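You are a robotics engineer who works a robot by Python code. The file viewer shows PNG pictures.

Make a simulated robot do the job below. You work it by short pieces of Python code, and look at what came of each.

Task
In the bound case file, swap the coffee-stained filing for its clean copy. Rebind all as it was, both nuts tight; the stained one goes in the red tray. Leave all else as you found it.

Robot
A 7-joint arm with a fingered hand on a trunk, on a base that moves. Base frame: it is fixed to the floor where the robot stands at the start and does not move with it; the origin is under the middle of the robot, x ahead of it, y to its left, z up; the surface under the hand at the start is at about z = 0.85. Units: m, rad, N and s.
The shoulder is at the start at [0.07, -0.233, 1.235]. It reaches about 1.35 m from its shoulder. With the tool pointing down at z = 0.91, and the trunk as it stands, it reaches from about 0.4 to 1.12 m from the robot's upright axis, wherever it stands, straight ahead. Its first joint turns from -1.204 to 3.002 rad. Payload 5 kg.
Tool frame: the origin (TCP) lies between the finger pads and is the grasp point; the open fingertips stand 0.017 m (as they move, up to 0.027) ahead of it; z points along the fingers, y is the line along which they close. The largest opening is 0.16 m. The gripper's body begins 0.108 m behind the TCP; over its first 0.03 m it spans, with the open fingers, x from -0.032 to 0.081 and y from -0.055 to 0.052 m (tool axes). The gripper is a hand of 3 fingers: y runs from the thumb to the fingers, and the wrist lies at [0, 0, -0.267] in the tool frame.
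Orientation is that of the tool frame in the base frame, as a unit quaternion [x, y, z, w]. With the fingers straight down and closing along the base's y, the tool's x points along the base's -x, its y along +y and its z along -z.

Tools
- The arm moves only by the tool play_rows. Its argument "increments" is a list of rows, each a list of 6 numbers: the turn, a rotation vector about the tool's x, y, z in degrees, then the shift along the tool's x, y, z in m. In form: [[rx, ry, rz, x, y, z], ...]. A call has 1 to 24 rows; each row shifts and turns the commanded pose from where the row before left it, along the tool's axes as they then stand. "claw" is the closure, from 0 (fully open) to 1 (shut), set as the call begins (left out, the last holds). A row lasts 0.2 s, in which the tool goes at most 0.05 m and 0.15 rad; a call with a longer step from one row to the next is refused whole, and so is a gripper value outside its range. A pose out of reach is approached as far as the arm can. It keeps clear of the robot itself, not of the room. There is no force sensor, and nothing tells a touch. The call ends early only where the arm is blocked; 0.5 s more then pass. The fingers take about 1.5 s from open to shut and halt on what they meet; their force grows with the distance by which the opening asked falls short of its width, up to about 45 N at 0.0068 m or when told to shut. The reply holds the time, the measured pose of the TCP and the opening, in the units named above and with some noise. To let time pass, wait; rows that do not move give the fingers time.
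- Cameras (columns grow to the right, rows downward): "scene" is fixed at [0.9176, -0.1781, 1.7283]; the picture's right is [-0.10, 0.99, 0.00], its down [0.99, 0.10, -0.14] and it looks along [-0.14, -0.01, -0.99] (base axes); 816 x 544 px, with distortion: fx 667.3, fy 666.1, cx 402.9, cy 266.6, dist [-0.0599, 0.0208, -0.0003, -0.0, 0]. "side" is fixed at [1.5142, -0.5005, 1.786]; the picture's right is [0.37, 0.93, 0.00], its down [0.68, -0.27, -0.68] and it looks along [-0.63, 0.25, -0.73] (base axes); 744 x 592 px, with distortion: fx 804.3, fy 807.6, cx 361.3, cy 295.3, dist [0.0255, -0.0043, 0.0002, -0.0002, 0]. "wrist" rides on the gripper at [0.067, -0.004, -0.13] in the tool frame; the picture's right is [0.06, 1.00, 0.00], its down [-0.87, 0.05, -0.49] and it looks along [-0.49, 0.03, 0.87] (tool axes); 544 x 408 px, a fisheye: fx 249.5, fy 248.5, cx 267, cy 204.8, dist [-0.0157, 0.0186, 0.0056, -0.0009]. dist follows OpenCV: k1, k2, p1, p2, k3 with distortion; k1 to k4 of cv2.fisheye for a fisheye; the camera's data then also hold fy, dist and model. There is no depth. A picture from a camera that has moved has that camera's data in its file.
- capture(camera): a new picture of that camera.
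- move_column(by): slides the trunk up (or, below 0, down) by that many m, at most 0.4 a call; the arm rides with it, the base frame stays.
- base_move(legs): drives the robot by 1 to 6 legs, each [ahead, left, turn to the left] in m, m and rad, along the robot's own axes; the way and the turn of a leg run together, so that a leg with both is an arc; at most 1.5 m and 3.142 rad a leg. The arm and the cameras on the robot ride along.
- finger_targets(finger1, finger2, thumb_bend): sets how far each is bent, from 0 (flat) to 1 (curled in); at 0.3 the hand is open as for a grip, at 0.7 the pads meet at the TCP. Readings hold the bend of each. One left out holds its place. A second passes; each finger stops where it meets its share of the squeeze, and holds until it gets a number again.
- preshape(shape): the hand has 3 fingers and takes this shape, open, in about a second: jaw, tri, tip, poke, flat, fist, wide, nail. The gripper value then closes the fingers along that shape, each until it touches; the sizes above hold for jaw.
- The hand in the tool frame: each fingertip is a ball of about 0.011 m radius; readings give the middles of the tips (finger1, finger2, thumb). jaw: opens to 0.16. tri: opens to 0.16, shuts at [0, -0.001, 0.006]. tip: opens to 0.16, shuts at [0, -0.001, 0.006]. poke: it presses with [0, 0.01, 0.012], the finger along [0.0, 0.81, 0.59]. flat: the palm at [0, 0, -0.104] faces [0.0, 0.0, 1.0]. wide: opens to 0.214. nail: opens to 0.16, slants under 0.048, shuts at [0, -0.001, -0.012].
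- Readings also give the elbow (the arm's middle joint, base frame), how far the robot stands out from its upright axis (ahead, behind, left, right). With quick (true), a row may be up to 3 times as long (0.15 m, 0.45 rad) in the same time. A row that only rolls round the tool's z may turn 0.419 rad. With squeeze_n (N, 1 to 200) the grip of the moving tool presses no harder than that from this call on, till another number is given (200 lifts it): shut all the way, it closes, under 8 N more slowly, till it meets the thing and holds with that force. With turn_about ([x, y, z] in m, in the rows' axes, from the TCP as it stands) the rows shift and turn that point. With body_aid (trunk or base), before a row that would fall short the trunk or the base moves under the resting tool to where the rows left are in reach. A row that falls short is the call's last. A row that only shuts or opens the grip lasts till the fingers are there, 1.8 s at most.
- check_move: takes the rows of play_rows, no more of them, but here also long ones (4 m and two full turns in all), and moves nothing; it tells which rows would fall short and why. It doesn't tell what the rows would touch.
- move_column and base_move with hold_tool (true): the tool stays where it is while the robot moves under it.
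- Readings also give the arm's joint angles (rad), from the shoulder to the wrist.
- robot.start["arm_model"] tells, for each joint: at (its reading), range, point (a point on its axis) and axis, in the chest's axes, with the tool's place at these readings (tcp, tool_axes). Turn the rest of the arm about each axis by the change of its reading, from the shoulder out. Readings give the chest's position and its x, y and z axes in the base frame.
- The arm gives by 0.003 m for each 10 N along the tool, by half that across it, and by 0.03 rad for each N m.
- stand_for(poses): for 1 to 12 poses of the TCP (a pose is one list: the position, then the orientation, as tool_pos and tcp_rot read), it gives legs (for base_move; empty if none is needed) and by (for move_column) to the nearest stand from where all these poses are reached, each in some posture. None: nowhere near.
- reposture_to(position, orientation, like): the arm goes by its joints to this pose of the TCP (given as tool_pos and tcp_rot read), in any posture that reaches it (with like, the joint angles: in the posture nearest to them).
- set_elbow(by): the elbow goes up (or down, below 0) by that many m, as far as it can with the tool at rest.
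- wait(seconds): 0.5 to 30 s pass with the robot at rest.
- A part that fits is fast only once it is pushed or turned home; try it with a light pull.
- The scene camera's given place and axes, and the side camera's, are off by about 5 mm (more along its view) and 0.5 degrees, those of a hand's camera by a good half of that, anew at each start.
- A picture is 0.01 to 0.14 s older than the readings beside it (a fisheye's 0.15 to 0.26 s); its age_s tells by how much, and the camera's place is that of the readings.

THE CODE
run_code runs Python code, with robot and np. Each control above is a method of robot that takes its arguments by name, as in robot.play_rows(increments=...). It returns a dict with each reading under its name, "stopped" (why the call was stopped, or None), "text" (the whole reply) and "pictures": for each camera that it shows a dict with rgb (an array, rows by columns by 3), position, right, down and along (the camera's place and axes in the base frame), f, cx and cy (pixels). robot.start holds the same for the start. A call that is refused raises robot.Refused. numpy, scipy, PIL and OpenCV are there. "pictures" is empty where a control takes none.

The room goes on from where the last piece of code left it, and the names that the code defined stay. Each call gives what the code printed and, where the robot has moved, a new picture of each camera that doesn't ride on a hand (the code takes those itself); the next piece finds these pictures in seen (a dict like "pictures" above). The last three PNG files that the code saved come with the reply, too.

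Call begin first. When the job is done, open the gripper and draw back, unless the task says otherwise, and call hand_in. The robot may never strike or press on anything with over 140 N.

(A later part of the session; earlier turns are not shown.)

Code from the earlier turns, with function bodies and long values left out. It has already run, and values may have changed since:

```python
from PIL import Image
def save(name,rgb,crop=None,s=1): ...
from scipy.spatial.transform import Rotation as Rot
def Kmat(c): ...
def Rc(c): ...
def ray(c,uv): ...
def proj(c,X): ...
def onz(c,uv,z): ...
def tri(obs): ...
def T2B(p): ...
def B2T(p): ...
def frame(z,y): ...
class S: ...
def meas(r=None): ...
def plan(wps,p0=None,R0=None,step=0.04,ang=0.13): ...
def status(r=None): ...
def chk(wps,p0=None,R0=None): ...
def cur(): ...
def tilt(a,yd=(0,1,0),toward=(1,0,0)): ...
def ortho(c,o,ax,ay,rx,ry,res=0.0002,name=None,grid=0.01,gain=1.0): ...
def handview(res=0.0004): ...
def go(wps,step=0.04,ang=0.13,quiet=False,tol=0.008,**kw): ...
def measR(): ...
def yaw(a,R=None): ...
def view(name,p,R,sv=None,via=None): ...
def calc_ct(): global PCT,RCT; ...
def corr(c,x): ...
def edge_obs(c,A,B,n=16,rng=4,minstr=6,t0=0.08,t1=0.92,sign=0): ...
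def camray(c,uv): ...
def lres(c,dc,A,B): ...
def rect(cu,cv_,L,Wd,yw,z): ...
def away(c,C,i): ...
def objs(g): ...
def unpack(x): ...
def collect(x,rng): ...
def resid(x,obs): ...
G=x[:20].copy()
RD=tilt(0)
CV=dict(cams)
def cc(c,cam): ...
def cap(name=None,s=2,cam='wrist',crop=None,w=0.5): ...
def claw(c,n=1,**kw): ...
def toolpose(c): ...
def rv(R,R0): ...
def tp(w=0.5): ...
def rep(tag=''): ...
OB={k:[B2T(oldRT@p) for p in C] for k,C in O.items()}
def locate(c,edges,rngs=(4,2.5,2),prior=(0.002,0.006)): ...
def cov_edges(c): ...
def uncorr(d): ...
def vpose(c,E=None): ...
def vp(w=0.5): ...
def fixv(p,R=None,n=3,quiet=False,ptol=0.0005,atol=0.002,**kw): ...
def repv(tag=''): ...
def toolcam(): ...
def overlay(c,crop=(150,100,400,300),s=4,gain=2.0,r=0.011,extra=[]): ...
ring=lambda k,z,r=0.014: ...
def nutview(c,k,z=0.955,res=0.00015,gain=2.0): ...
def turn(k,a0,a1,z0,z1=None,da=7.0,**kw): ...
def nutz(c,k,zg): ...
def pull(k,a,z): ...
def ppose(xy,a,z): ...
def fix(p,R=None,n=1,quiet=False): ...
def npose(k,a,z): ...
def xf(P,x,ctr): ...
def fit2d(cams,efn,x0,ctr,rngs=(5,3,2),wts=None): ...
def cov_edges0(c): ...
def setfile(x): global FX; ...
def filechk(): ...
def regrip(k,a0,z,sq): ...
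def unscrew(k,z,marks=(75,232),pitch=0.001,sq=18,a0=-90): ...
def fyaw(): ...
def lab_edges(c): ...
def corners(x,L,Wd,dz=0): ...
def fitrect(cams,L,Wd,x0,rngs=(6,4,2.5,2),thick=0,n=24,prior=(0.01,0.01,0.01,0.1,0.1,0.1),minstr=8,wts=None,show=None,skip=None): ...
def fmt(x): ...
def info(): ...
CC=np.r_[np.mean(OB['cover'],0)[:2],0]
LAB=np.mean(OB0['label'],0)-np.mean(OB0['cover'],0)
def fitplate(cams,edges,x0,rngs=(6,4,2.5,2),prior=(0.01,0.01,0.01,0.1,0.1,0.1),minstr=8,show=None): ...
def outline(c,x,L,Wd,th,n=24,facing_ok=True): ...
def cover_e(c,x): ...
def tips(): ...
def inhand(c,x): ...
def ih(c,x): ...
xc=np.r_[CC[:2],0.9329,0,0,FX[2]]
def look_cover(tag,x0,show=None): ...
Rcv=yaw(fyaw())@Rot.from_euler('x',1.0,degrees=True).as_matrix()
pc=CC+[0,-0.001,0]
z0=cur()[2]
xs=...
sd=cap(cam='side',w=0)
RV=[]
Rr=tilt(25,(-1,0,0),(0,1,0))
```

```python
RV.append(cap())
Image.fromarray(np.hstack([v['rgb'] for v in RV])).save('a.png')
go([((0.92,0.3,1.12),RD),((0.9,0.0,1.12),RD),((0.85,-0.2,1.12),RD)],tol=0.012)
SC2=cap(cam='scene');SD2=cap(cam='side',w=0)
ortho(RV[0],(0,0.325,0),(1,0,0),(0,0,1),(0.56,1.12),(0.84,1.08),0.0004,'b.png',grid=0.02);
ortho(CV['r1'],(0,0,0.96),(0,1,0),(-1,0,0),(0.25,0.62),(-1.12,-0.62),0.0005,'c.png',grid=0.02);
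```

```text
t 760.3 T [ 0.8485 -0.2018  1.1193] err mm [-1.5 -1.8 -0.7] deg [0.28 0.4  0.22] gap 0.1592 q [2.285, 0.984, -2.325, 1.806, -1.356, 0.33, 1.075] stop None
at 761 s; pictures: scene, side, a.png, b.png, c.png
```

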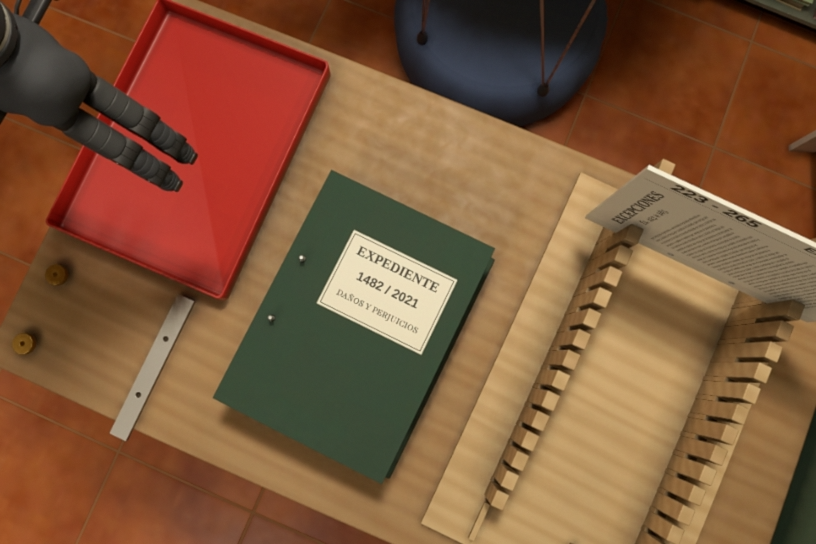

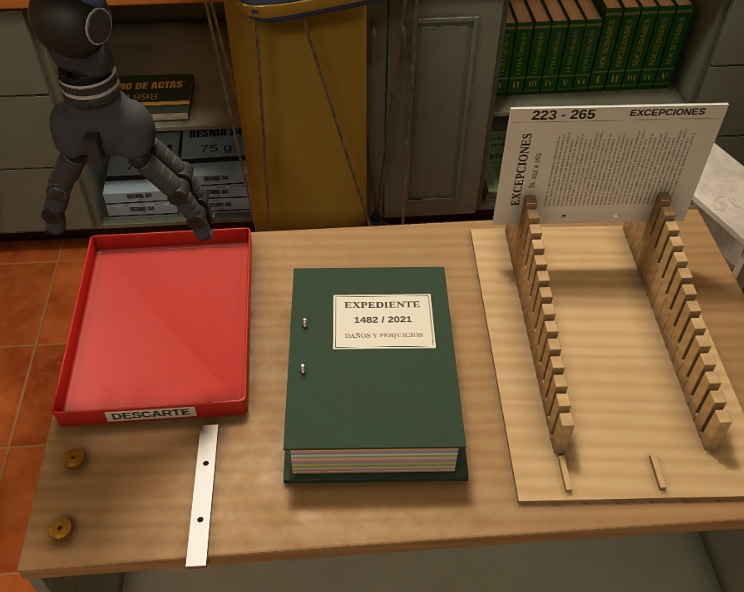

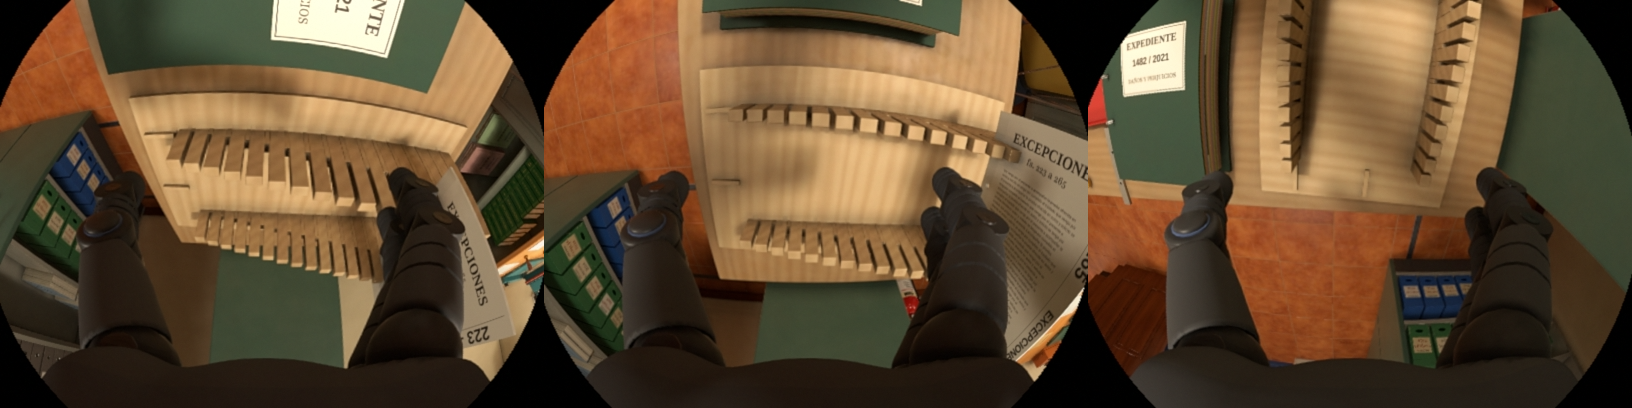

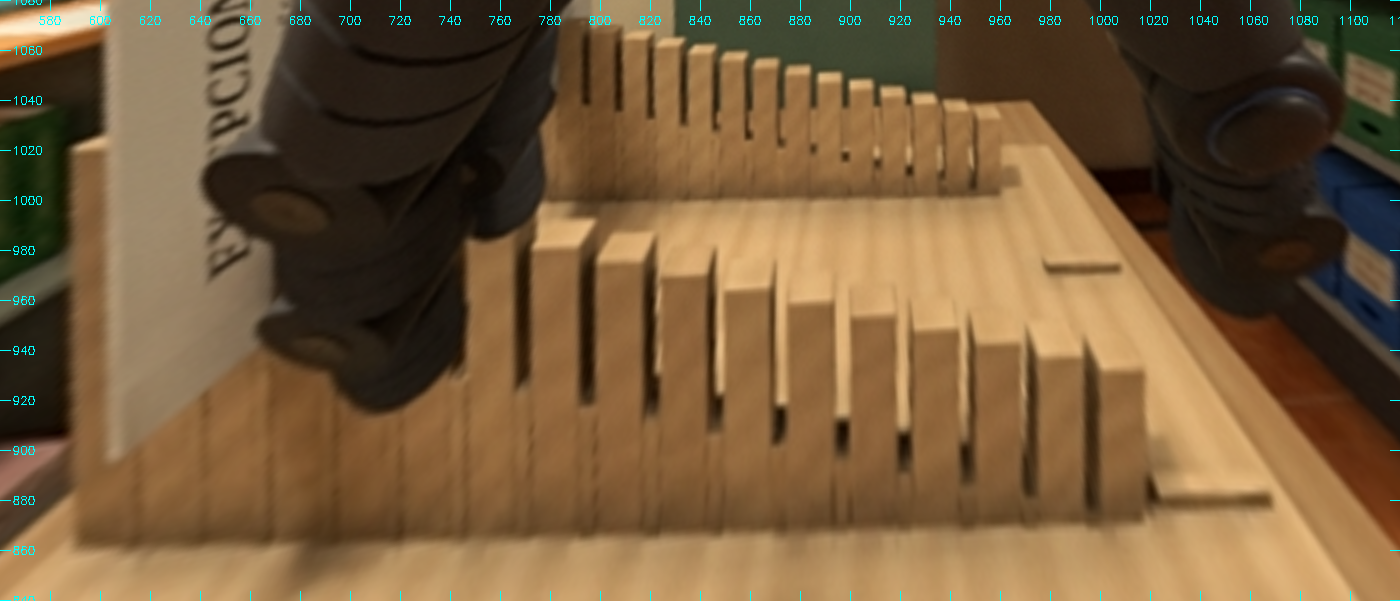

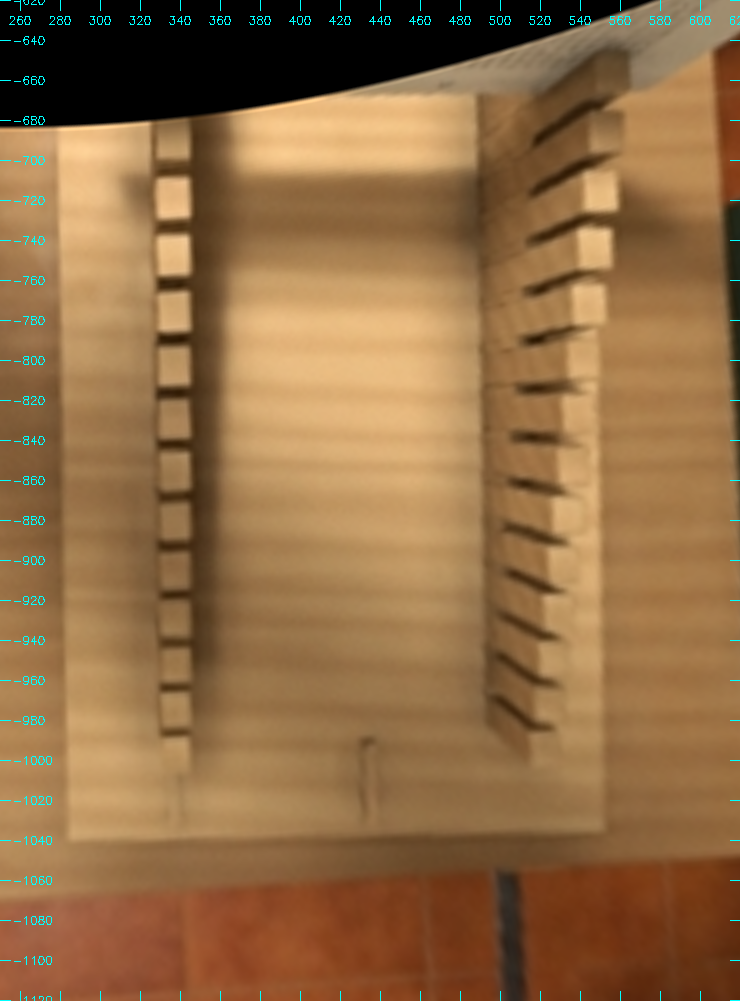

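```python
def Rside(b,yw=None):
    "hand pointing +v, pitched down by b degrees, thumb below"
    b=np.radians(b);return Rot.from_rotvec([0,0,FX[2] if yw is None else np.radians(yw)]).as_matrix()@frame((0,np.cos(b),-np.sin(b)),(0,np.sin(b),np.cos(b)))
def q7(R): return [float(x) for x in Rot.from_matrix(R).as_quat()]
def P7(p,R): return [float(x) for x in T2B(p)]+q7(R)
path=[((0.9,-0.06,1.03),Rside(30)),((0.9,-0.01,0.96),Rside(28)),((0.9,-0.02,0.95),Rside(15)),((0.9,0.04,1.08),Rside(45)),((0.9,0.19,1.16),Rside(90)),((0.9,0.19,1.23),Rside(90)),((0.87,0.3,1.23),yaw(90)),((0.85,0.438,1.23),yaw(90)),((0.85,0.438,1.13),yaw(90))]
chk(path)
print(robot.stand_for(poses=[P7(p,R) for p,R in path])['text'])
print(S.last['robot x, y, heading'],S.last['chest position'])
```

```text
every row is in reach
fingertips at the last pose, as now bent (base frame): [[0.857, 0.122, 1.125], [0.867, 0.15, 1.125], [1.032, 0.071, 1.126]]
legs: [[0.075, 0.075, 0.0]]
by: 0.0
[-0.0002, 0.002, -0.001] [0.0055, -0.008, 1.3552]
at 761 s; pictures: scene, side
```

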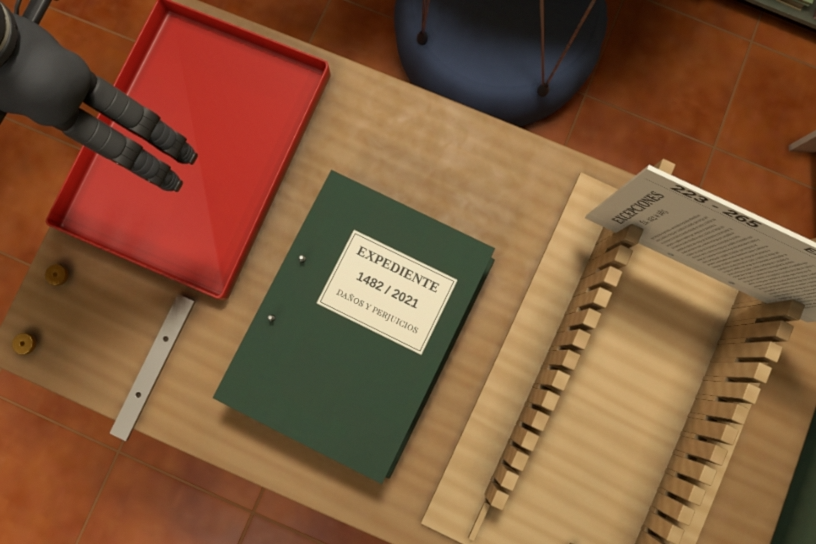

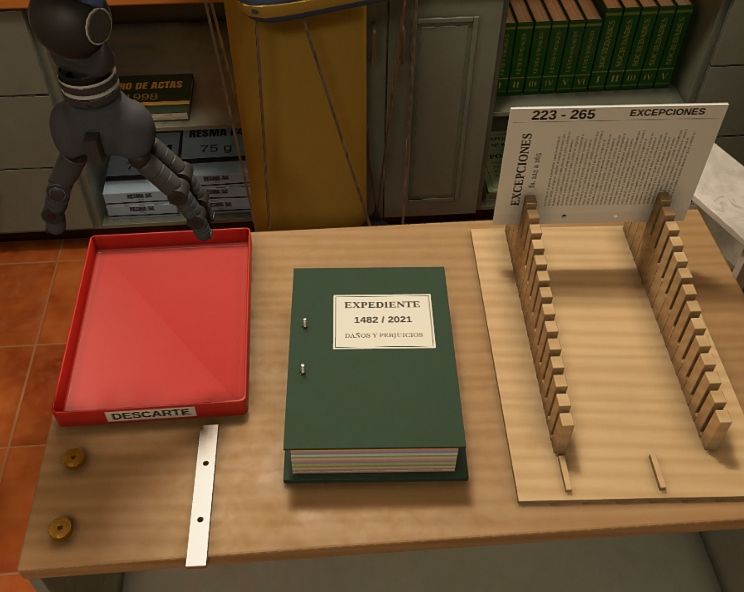

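```python
r=robot.base_move(legs=[[0.08,0.08,0]]);S.last=r;print(r['text'])
p,R,c=tp();S.p,S.R=T2B((p+B2T(meas()[0]))/2),R
def coverfit():
    global xc
    xc=fitplate([cap(cam='side',w=0),cap(cam='scene',w=0)],cover_e,xc);print('cover',fmt(xc),info())
    OB['cover']=corners(xc,G[2],G[3]);OB['label']=[xc[:3]+Rot.from_rotvec(xc[3:]).apply(q) for q in rect(LAB[0],LAB[1],G[8],G[9],0,0.0003)]
xc=xs.copy();coverfit()
claw(0.87,1)
print(tips(),S.last['finger_gap'])
def thumb_pose(vz,b,u=0.9002,th=None):
    "TCP pose that puts the thumb ball's centre at (v,z)"
    R=Rside(b);t=np.array(S.last['fingertips'][2]) if th is None else np.array(th);t=t*[0,1,1]
    return np.array([u,vz[0],vz[1]])-B2T(R@t),R
TH0=np.array(S.last['fingertips'][2])
w=[((0.9,-0.08,1.06),Rside(60)),thumb_pose((-0.06,0.98),30),thumb_pose((-0.045,0.945),30)]
chk(w);go(w,tol=0.012)
c=fixv(*thumb_pose((-0.045,0.945),30),n=2);save('w.png',c['rgb'],s=2)
sd=cap(cam='side',w=0);save('a.png',sd['rgb'],(120,230,400,450),4)
```

```text
t: 762.7
tool_pos: [0.8003, -0.414, 1.1195]
tcp_rot: [0.181, 0.984, 0.001, 0.0]
finger_gap: 0.1592
shape: jaw
bend: [0.3, 0.3, 0.28]
fingertips: [[0.0154, 0.0899, 0.0063], [-0.0152, 0.0903, 0.0062], [0.0, -0.0914, 0.0049]]
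joint angles: [2.286, 0.984, -2.325, 1.81, -1.358, 0.325, 1.077]
elbow: [0.4197, -0.6063, 1.5522]
trunk travel left (down, up): [-0.745, 0.195]
robot x, y, heading: [0.0801, 0.0812, -0.001]
stands out: [0.781, 0.28, 0.28, 0.794]
chest position: [0.0859, 0.0742, 1.3541]
chest axes: [[1.0, -0.0011, -0.0038], [0.0011, 1.0, 0.0054], [0.0038, -0.0054, 1.0]]
cover pos [899.6  93.4 933.1] rot [-0.11 -0.02  0.35] sd [0.06 0.04 0.14] [0.09 0.07 0.02] inl 277/277
[[15.5, 19.3, 6.0], [-15.6, 18.9, 6.5], [-0.4, -20.7, 4.3]] 0.0203
every row is in reach
fingertips at the last pose, as now bent (base frame): [[0.818, -0.339, 0.979], [0.846, -0.35, 0.979], [0.824, -0.365, 0.945]]
t 769.2 T [ 0.9019 -0.0391  0.9644] err mm [ 1.7 -0.8 -0.7] deg [ 0.05  0.08 -0.21] gap 0.0207 q [1.663, 1.349, -2.1, 1.709, -0.316, 0.688, 1.0] stop None
fixv 2 [-0.77  0.02  0.49] [-0.33  0.    0.27]
at 772 s; pictures: scene, side, w.png, a.png
```

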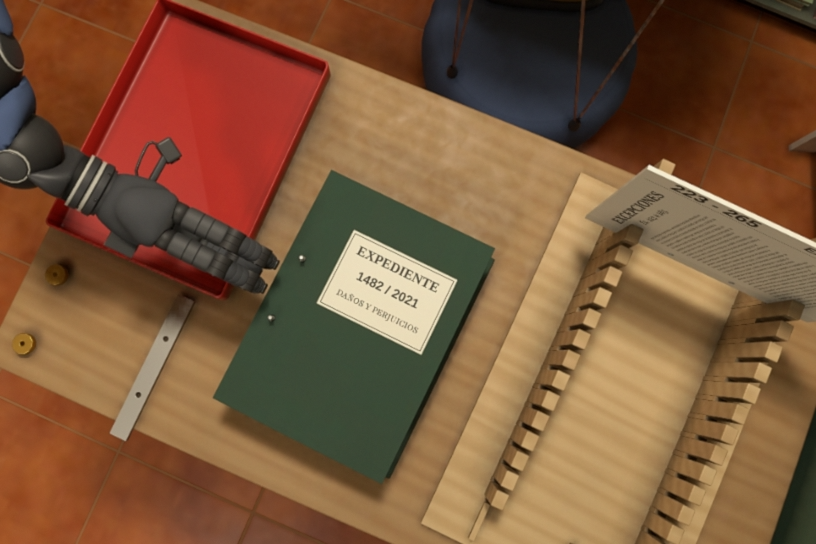

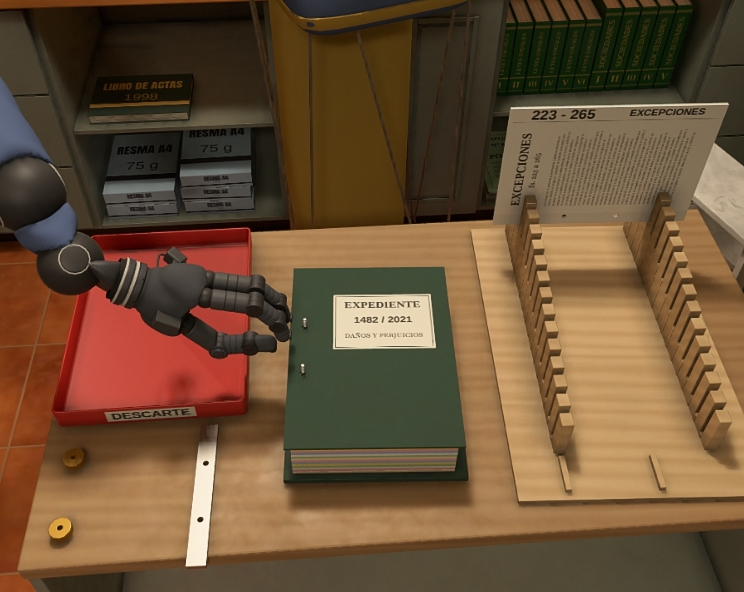

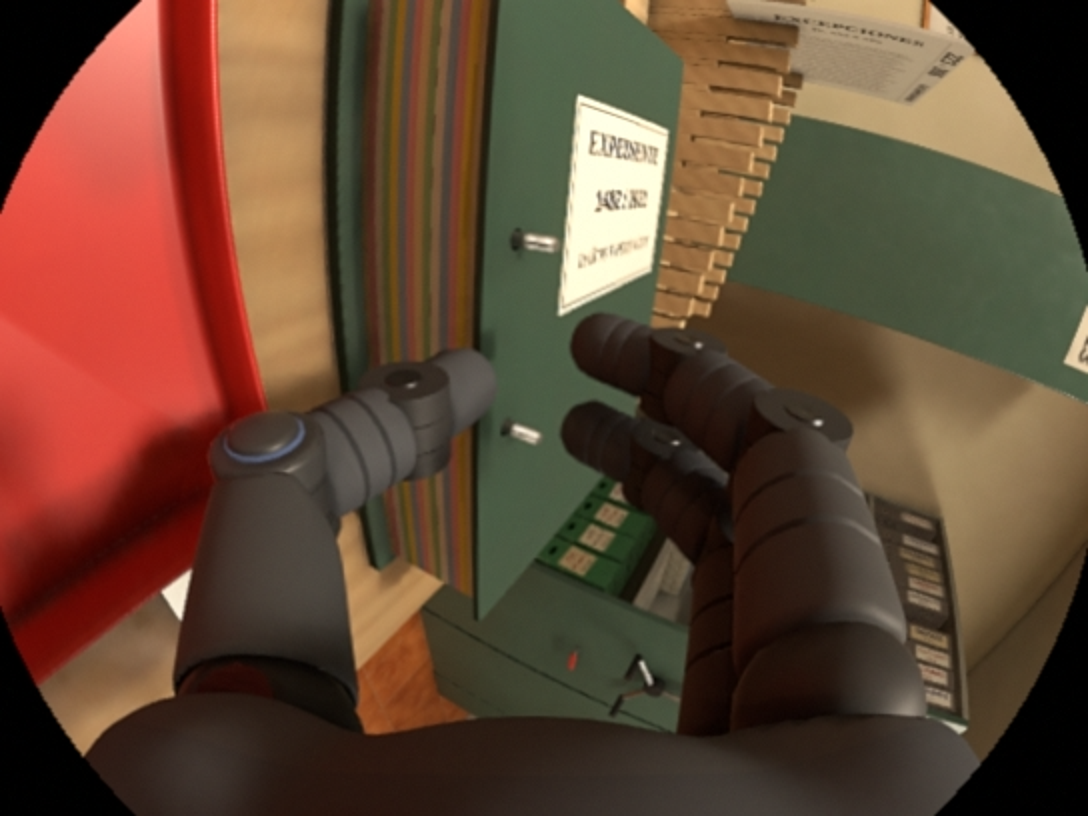

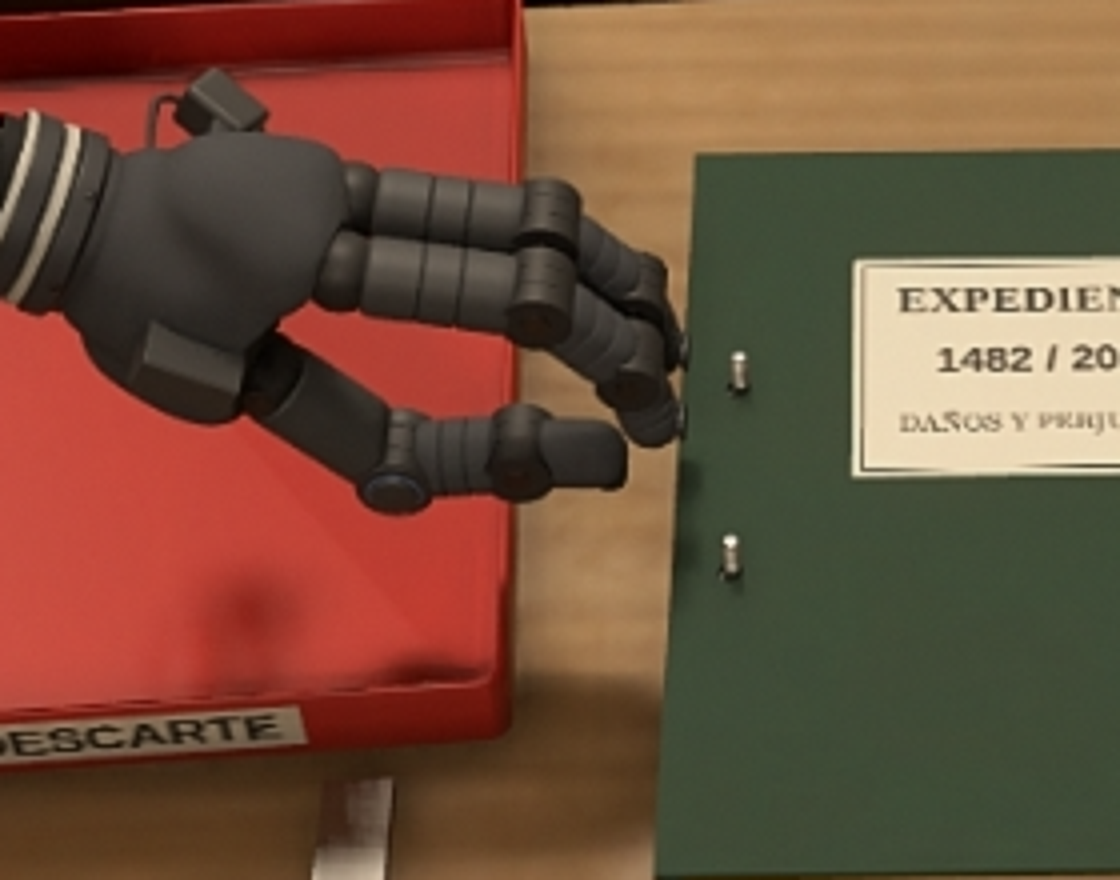

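```python
TH0=np.array([0,-0.021,0.0046])
def tpz(v,z,b): return thumb_pose((v,z),b,th=TH0)
go([tpz(-0.036,0.917,30)],step=0.008,quiet=True);fixv(*tpz(-0.036,0.917,30),n=2)
go([tpz(-0.0238,0.917,30)],step=0.004,quiet=True);c=fixv(*tpz(-0.0238,0.917,30),n=2)
ims=[c['rgb'][100:300,150:400]]
for z in (0.922,0.927,0.932):
    go([tpz(-0.0236,z,30 if z<0.925 else 28)],step=0.002,quiet=True);xs,xw,c=look_cover(z,xc+[0,0,(z-0.921)/2,-(z-0.921)/0.215,0,0]);ims.append(c['rgb'][100:300,150:400])
save('w.png',np.vstack([np.hstack(ims[:2]),np.hstack(ims[2:])]),s=2.5)
sd=cap(cam='side',w=0);save('a.png',sd['rgb'],(180,250,480,490),4)
```

```text
fixv 2 [-0.5  -0.07 -0.18] [-0.01 -0.24 -0.17]
fixv 2 [-0.28  0.21 -0.86] [ 0.05 -0.06  0.33]
0.922 fixed cams pos [899.6  93.5 933. ] rot [-0.16 -0.03  0.35] | wrist pos [899.6  91.8 931.9] rot [-0.22 -0.21  0.26] inhand [ -0.8  47.6 101. ] [60.15 -0.15  0.31] 0.0206 [[15.1, 21.2, 6.5], [-15.1, 21.3, 5.5], [0.0, -23.9, 4.6]]
0.927 fixed cams pos [899.6  94.7 935. ] rot [-1.19 -0.15  0.38] | wrist pos [899.7  93.7 933. ] rot [-1.28 -0.17  0.31] inhand [ -1.1  41.7 104.5] [63.25 -0.11  0.3 ] 0.0215 [[15.1, 21.2, 6.5], [-15.1, 21.3, 5.5], [0.0, -23.9, 4.6]]
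0.932 fixed cams pos [899.6  95.3 937. ] rot [-2.39 -0.07  0.35] | wrist pos [898.9  94.  935.5] rot [-2.37 -0.15  0.24] inhand [ -1.1  40.3 106.8] [64.38 -0.19  0.27] 0.02 [[15.1, 21.2, 6.5], [-15.1, 21.3, 5.5], [-0.1, -21.6, 5.1]]
at 784 s; pictures: scene, side, w.png, a.png
```

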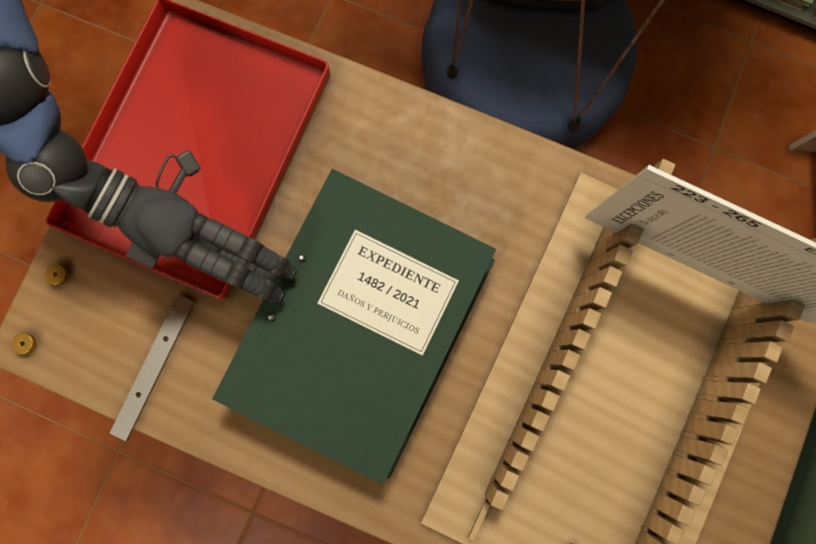

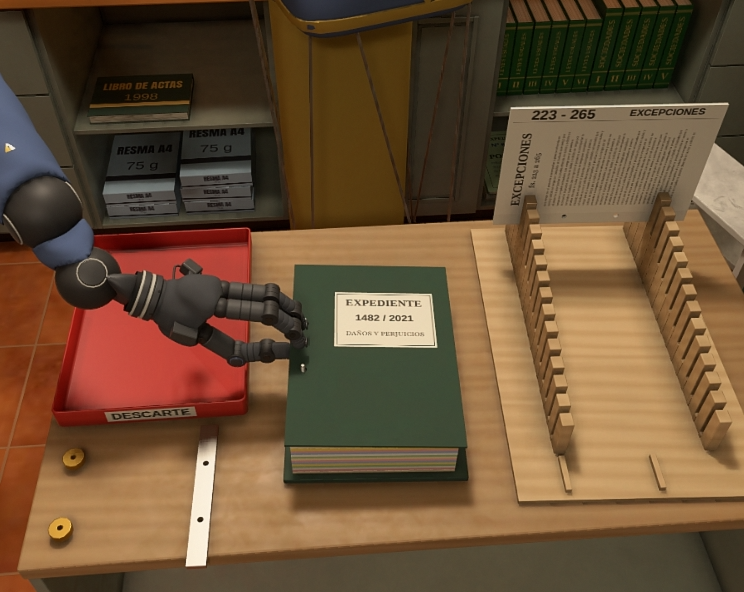

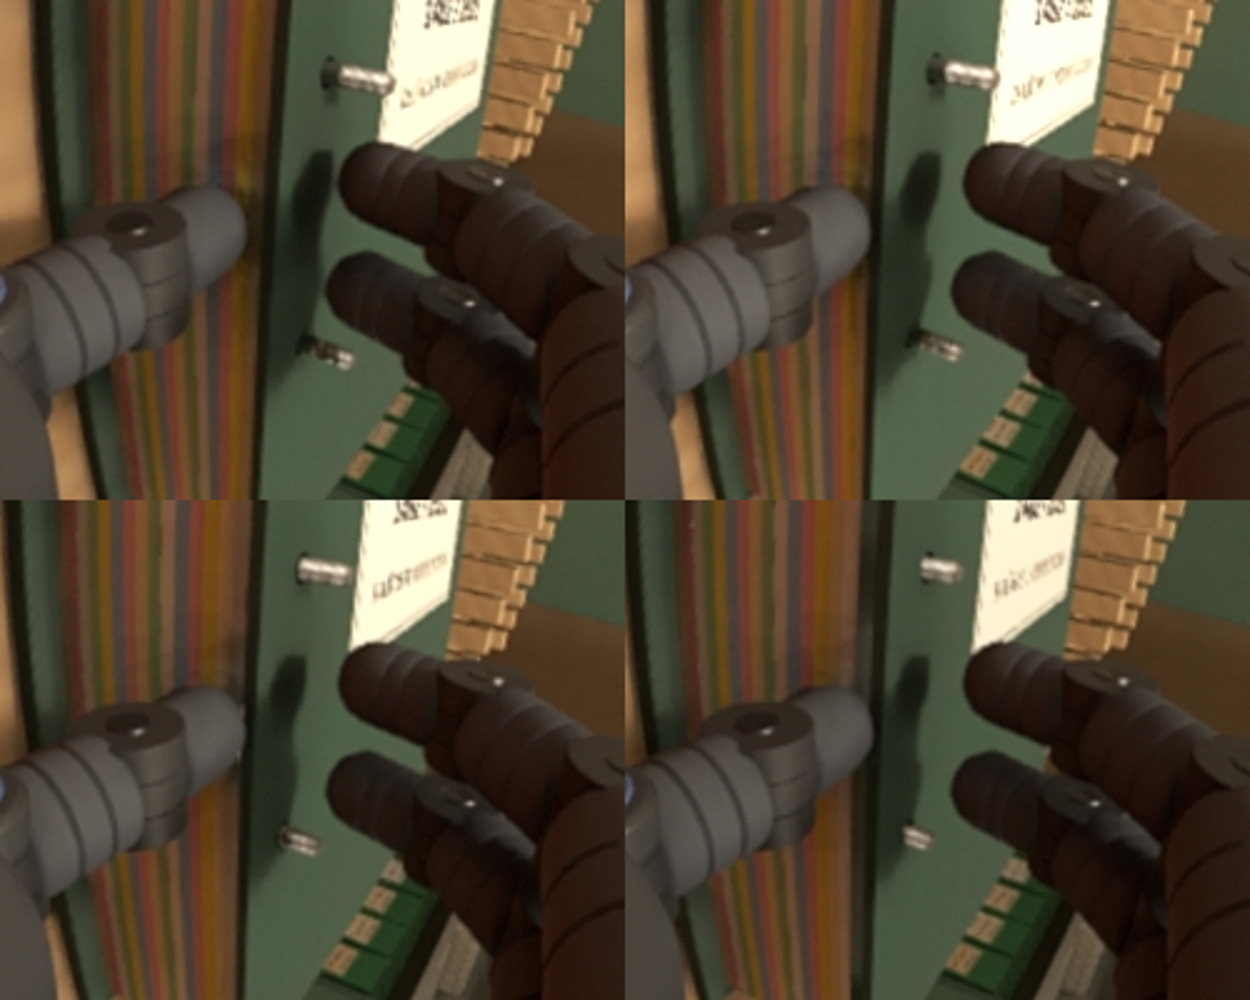

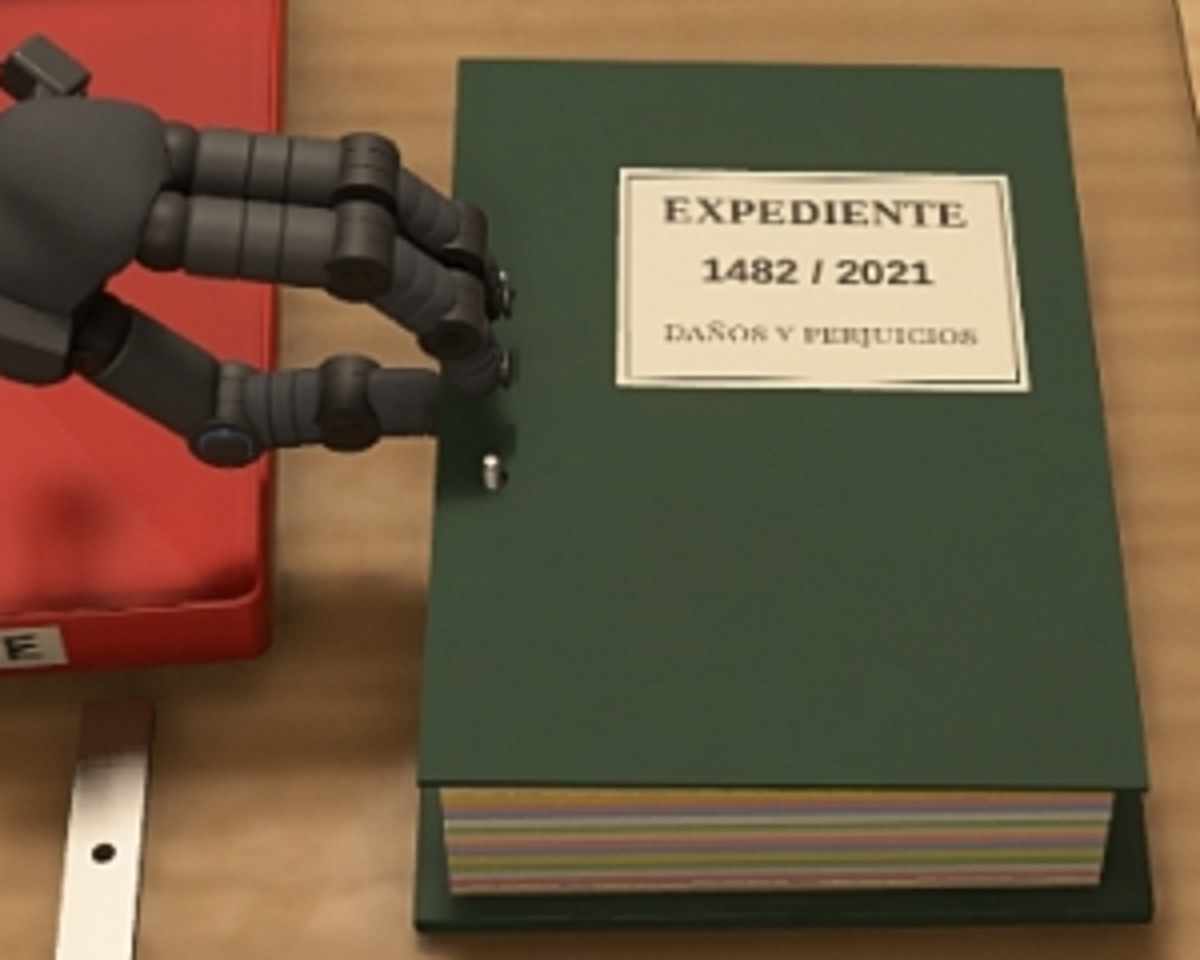

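```python
go([tpz(-0.0222,0.9325,24)],step=0.002,quiet=True);xs,xw,c=look_cover('a',xs)
claw(0.92,1)
go([tpz(-0.0203,0.9315,24)],step=0.002,quiet=True);xs,xw,c=look_cover('b',xs+[0,0,0.002,-0.02,0,0]);ims=[c['rgb'][100:300,150:400]]
claw(1,2,squeeze_n=15)
xs,xw,c=look_cover('closed',xs+[0,0,0.002,-0.02,0,0]);ims.append(c['rgb'][100:300,150:400])
def edge_in_tool(c,x,W_=None,side=-1):
    p,R=inhand(c,x);e=p+R@np.array([0,side*(W_ or G[3])/2,0]);return np.round(e*1000,1)
print('edge',edge_in_tool(c,xw))
save('w.png',np.hstack(ims),s=2.5)
```

```text
a fixed cams pos [899.9  95.4 937.7] rot [-2.73 -0.1   0.41] | wrist pos [900.7  94.9 936.5] rot [-2.68 -0.13  0.34] inhand [ -1.   32.  109.4] [68.74 -0.2   0.22] 0.0207 [[15.1, 21.2, 6.5], [-15.1, 21.3, 5.5], [-0.1, -21.6, 5.1]]
b fixed cams pos [900.2  95.4 939.5] rot [-3.72 -0.12  0.31] | wrist pos [900.9  95.2 938.3] rot [-3.7  -0.14  0.23] inhand [ -0.8  34.1 108.4] [69.65 -0.24  0.3 ] 0.0123 [[14.1, 17.0, 5.8], [-14.5, 16.1, 6.7], [0.6, -18.3, 4.4]]
closed fixed cams pos [900.2  95.3 938.9] rot [-3.39 -0.11  0.3 ] | wrist pos [901.1 109.9 936.4] rot [-5.71  0.22  1.65] inhand [ -2.   42.  122.5] [71.49  0.88 -0.84] 0.0062 [[15.2, 5.6, 4.6], [-14.9, 5.8, 4.9], [0.0, -16.9, 3.5]]
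edge [-4.2  6.4 16.3]
at 790 s; pictures: scene, side, w.png
```

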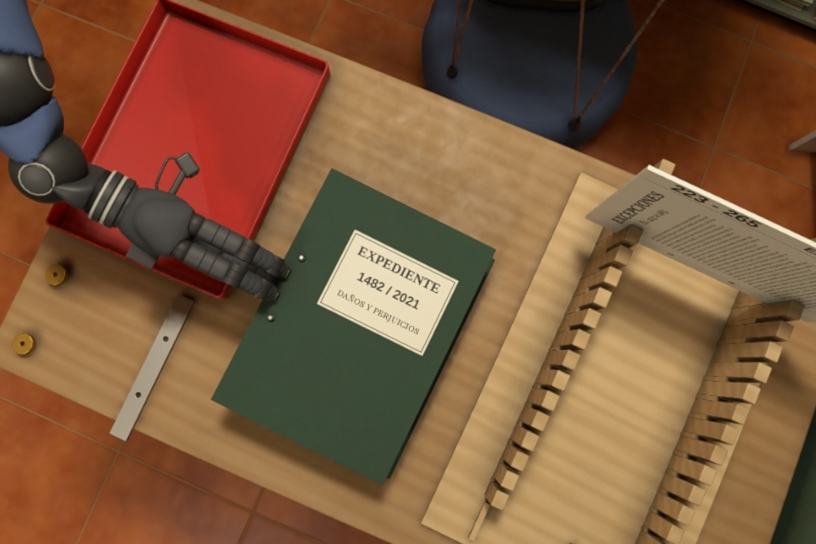

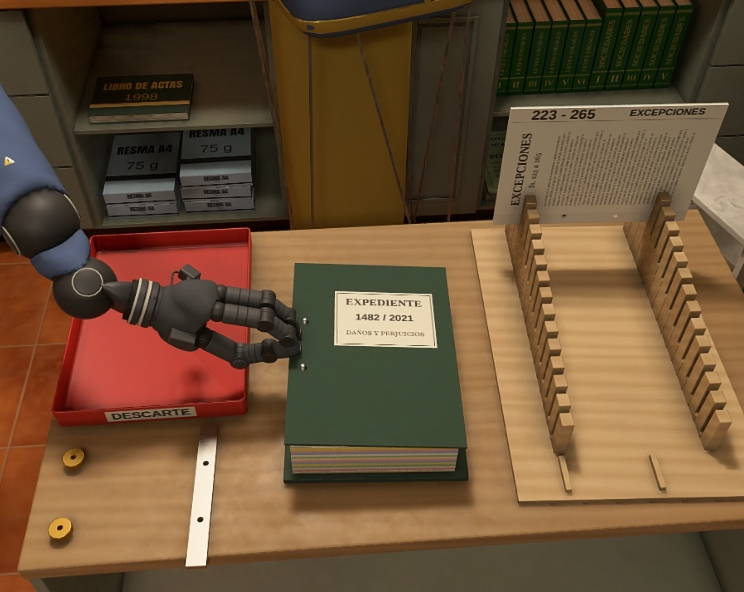

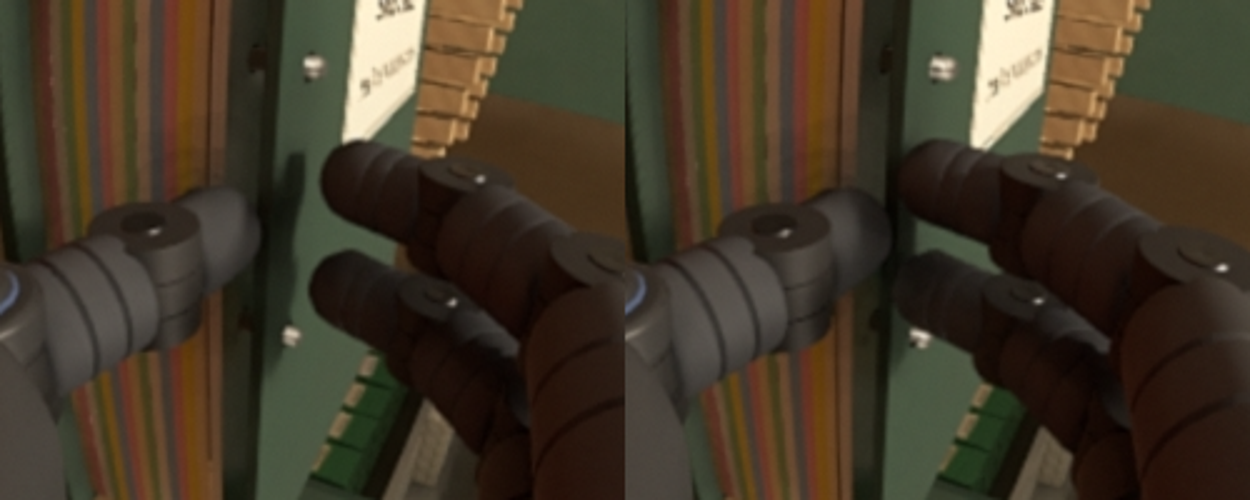

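```python
def look_cover(tag,x0,show=None):
    c=cap();sd=cap(cam='side',w=0);sc=cap(cam='scene',w=0)
    xs=fitplate([sd,sc],cover_e,x0,show=show);inf=info();xw=fitplate([c],cover_e,xs,rngs=(4,2.5,2))
    print(tag,'fixed',fmt(xs),inf[-9:],'| wrist',fmt(xw),'edge in tool',edge_in_tool(c,xw),S.last['finger_gap'],tips());return xs,xw,c
p=cur();ims=[]
for dv,dz in ((-0.001,0.004),(-0.0012,0.008),(-0.0012,0.013)):
    go([(p+[0,dv,dz],None)],step=0.002,quiet=True);xs,xw,c=look_cover(dz,xs+[0,0,0.002,-0.02,0,0]);ims.append(c['rgb'][100:300,150:400])
save('w.png',np.hstack(ims),s=2)
```

```text
0.004 fixed pos [900.4  95.2 941.4] rot [-4.71 -0.08  0.31] l 261/261 | wrist pos [901.1  93.7 939.2] rot [-4.83 -0.17  0.18] edge in tool [-0.2 -4.1  2.6] 0.0056 [[15.2, 5.6, 4.6], [-14.9, 5.8, 4.9], [0.0, -16.9, 3.5]]
0.008 fixed pos [900.2  95.1 943.2] rot [-5.71 -0.1   0.27] l 262/262 | wrist pos [899.6  94.3 942. ] rot [-5.83 -0.13  0.08] edge in tool [-0.  -3.9  3.3] 0.005 [[15.2, 5.6, 4.6], [-14.9, 5.8, 4.9], [0.0, -16.9, 3.5]]
0.013 fixed pos [899.9  95.1 945.1] rot [-6.78 -0.12  0.27] l 248/248 | wrist pos [898.7  93.5 942.9] rot [-6.93 -0.23  0.25] edge in tool [-0.2 -3.8  3. ] 0.005 [[15.2, 5.3, 4.6], [-14.9, 5.8, 4.9], [0.0, -16.9, 3.5]]
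at 794 s; pictures: scene, side, w.png
```

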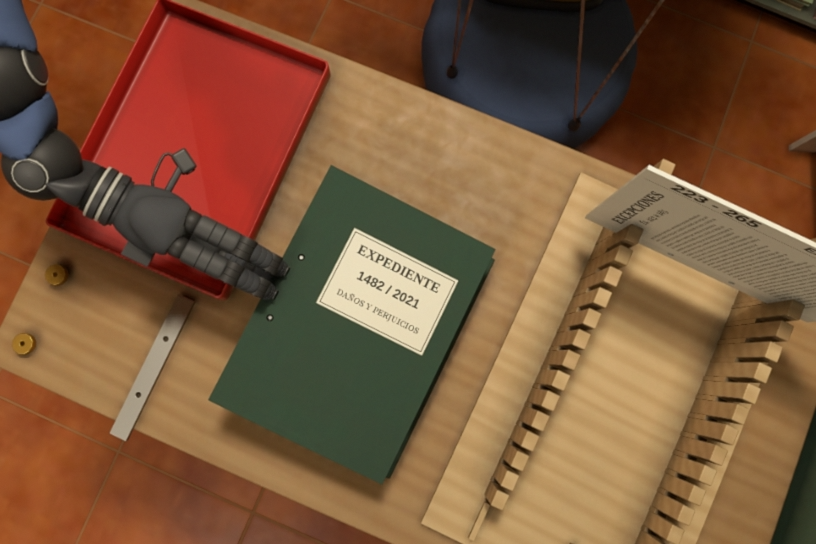

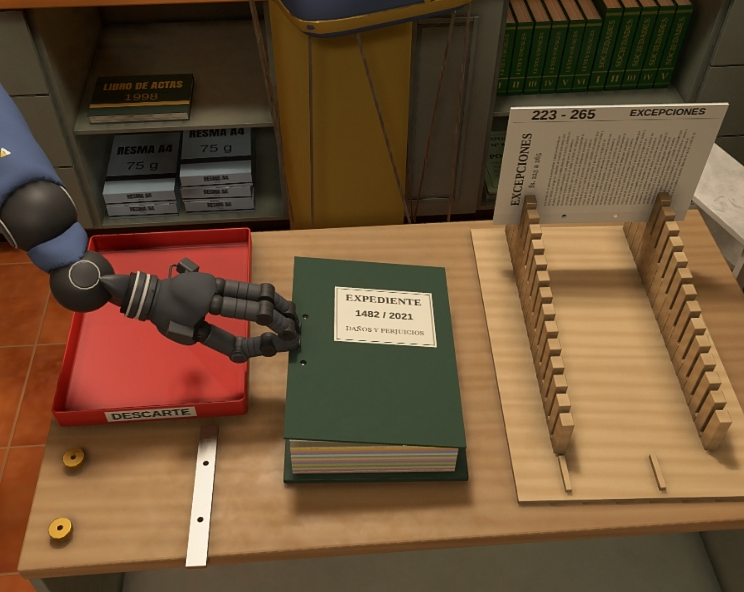

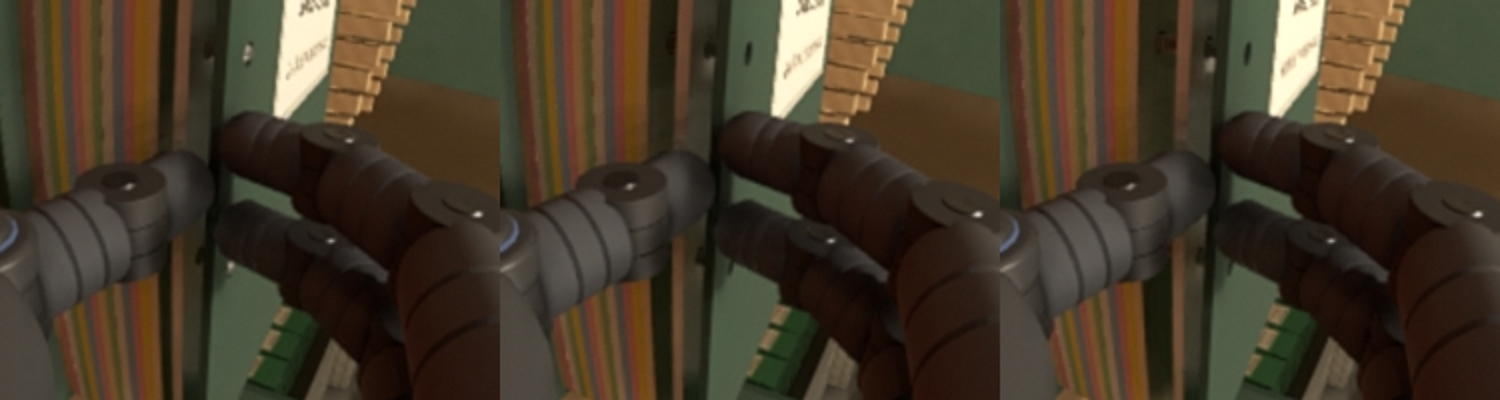

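```python
p=cur();ims=[]
for dv,dz,st in ((-0.003,0.0,0.0005),(-0.012,0.001,0.002),(-0.030,0.003,0.004)):
    q=cur();go([(p+[0,dv,dz],None)],step=st,quiet=True);d=cur()-q
    xs,xw,c=look_cover(dv,xs+[0,d[1],d[2]/2,0,0,0]);ims.append(c['rgb'][100:300,150:400])
save('w.png',np.hstack(ims),s=2)
```

```text
-0.003 fixed pos [900.1  93.1 945.8] rot [-7.04 -0.14  0.32] l 246/248 | wrist pos [900.4  92.9 943.5] rot [-7.17 -0.25  0.24] edge in tool [-0.2 -3.5  3.1] 0.0048 [[15.2, 5.3, 4.6], [-14.9, 5.8, 4.9], [-0.5, -16.4, 3.3]]
-0.012 fixed pos [900.1  84.7 946.8] rot [-7.22 -0.13  0.27] l 208/229 | wrist pos [901.   84.  946.5] rot [-7.1  -0.17  0.09] edge in tool [-0.1 -3.3  2.7] 0.0049 [[15.2, 5.3, 4.6], [-14.9, 5.8, 4.9], [-0.5, -16.4, 3.3]]
-0.03 fixed pos [900.   65.9 948.4] rot [-7.39 -0.08  0.22] l 263/263 | wrist pos [899.4  65.7 947.5] rot [-7.43 -0.17  0.21] edge in tool [-0.2 -3.3  3.1] 0.0049 [[15.2, 5.3, 4.6], [-14.9, 5.8, 4.9], [-0.5, -16.4, 3.3]]
at 800 s; pictures: scene, side, w.png
```

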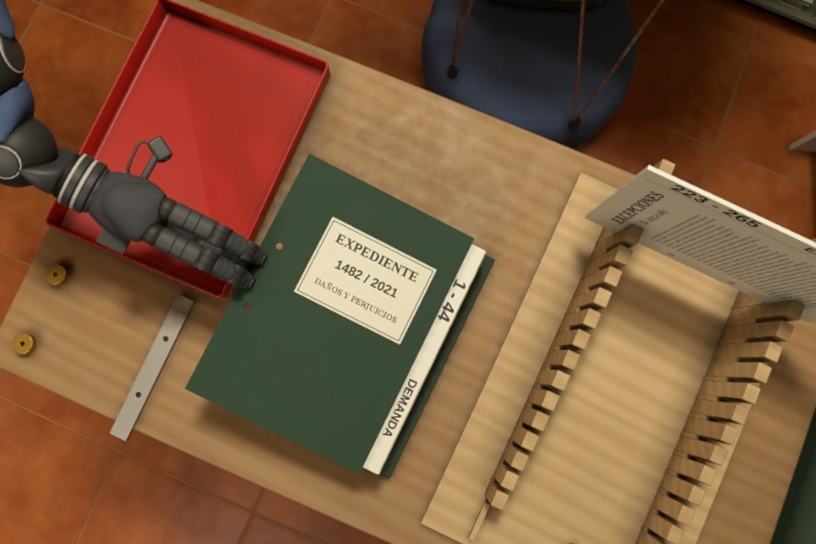

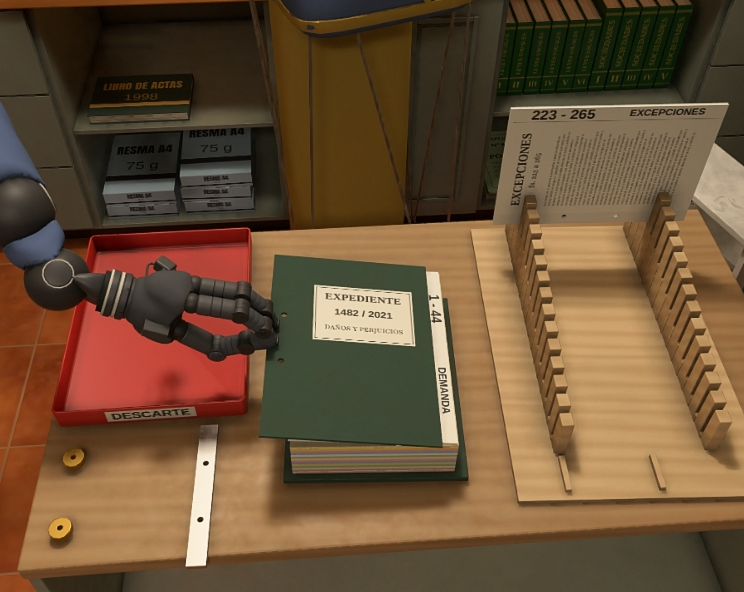

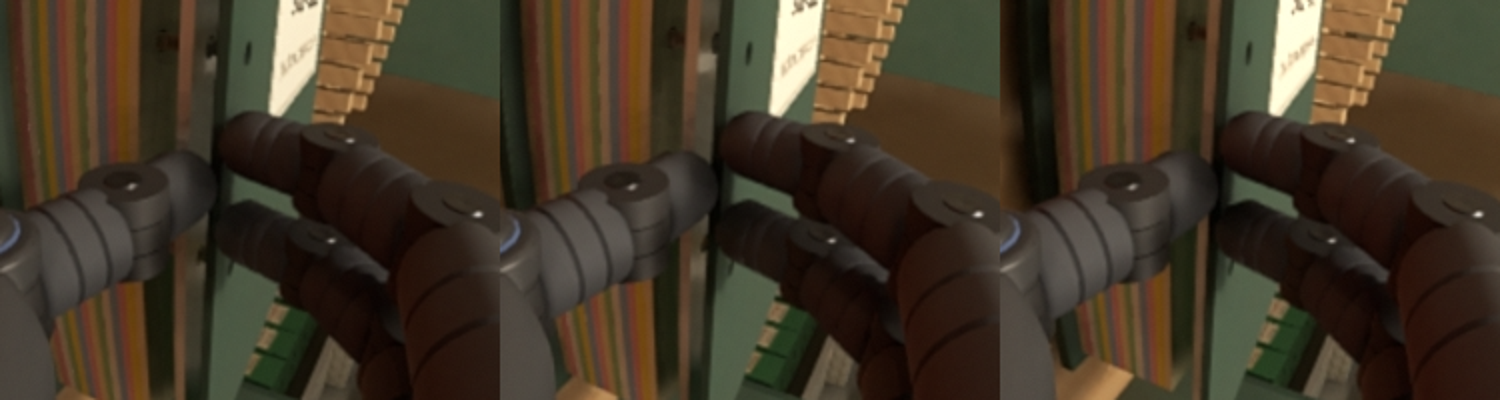

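```python
p=cur();go([(p+[0,0,-0.0045],None)],step=0.002,quiet=True);xs,xw,c=look_cover('down',xs)
claw(0.86,1);xs,xw,c=look_cover('open',xs)
go([(cur()+[0,0,-0.004],None)],step=0.002,quiet=True);xs,xw,c=look_cover('low',xs)
save('w.png',c['rgb'],s=2)
ortho(c,(0,0.0023,0),(1,0,0),(0,0,1),(0.78,1.0),(0.89,0.975),0.00018,'a.png',grid=0.005,gain=2.5);
```

```text
down fixed pos [900.   65.7 946.7] rot [-6.52 -0.08  0.22] l 263/264 | wrist pos [899.1  64.7 946.6] rot [-6.6  -0.24  0.23] edge in tool [-0.2 -3.2  3. ] 0.005 [[15.2, 5.3, 4.6], [-14.9, 5.8, 4.9], [-0.5, -16.4, 3.3]]
open fixed pos [900.   65.8 946.8] rot [-6.5  -0.08  0.23] l 263/265 | wrist pos [899.1  64.6 946.6] rot [-6.57 -0.24  0.25] edge in tool [-0.3 -3.3  2.9] 0.0229 [[16.0, 20.9, 5.3], [-14.7, 22.0, 6.5], [0.3, -23.4, 3.5]]
low fixed pos [900.   65.8 946.8] rot [-6.5  -0.09  0.23] l 261/264 | wrist pos [899.1  64.3 946. ] rot [-6.59 -0.13  0.25] edge in tool [0.5 0.6 1.1] 0.0229 [[16.0, 20.9, 5.3], [-14.7, 22.0, 6.5], [0.3, -23.4, 3.5]]
at 804 s; pictures: scene, side, w.png, a.png
```

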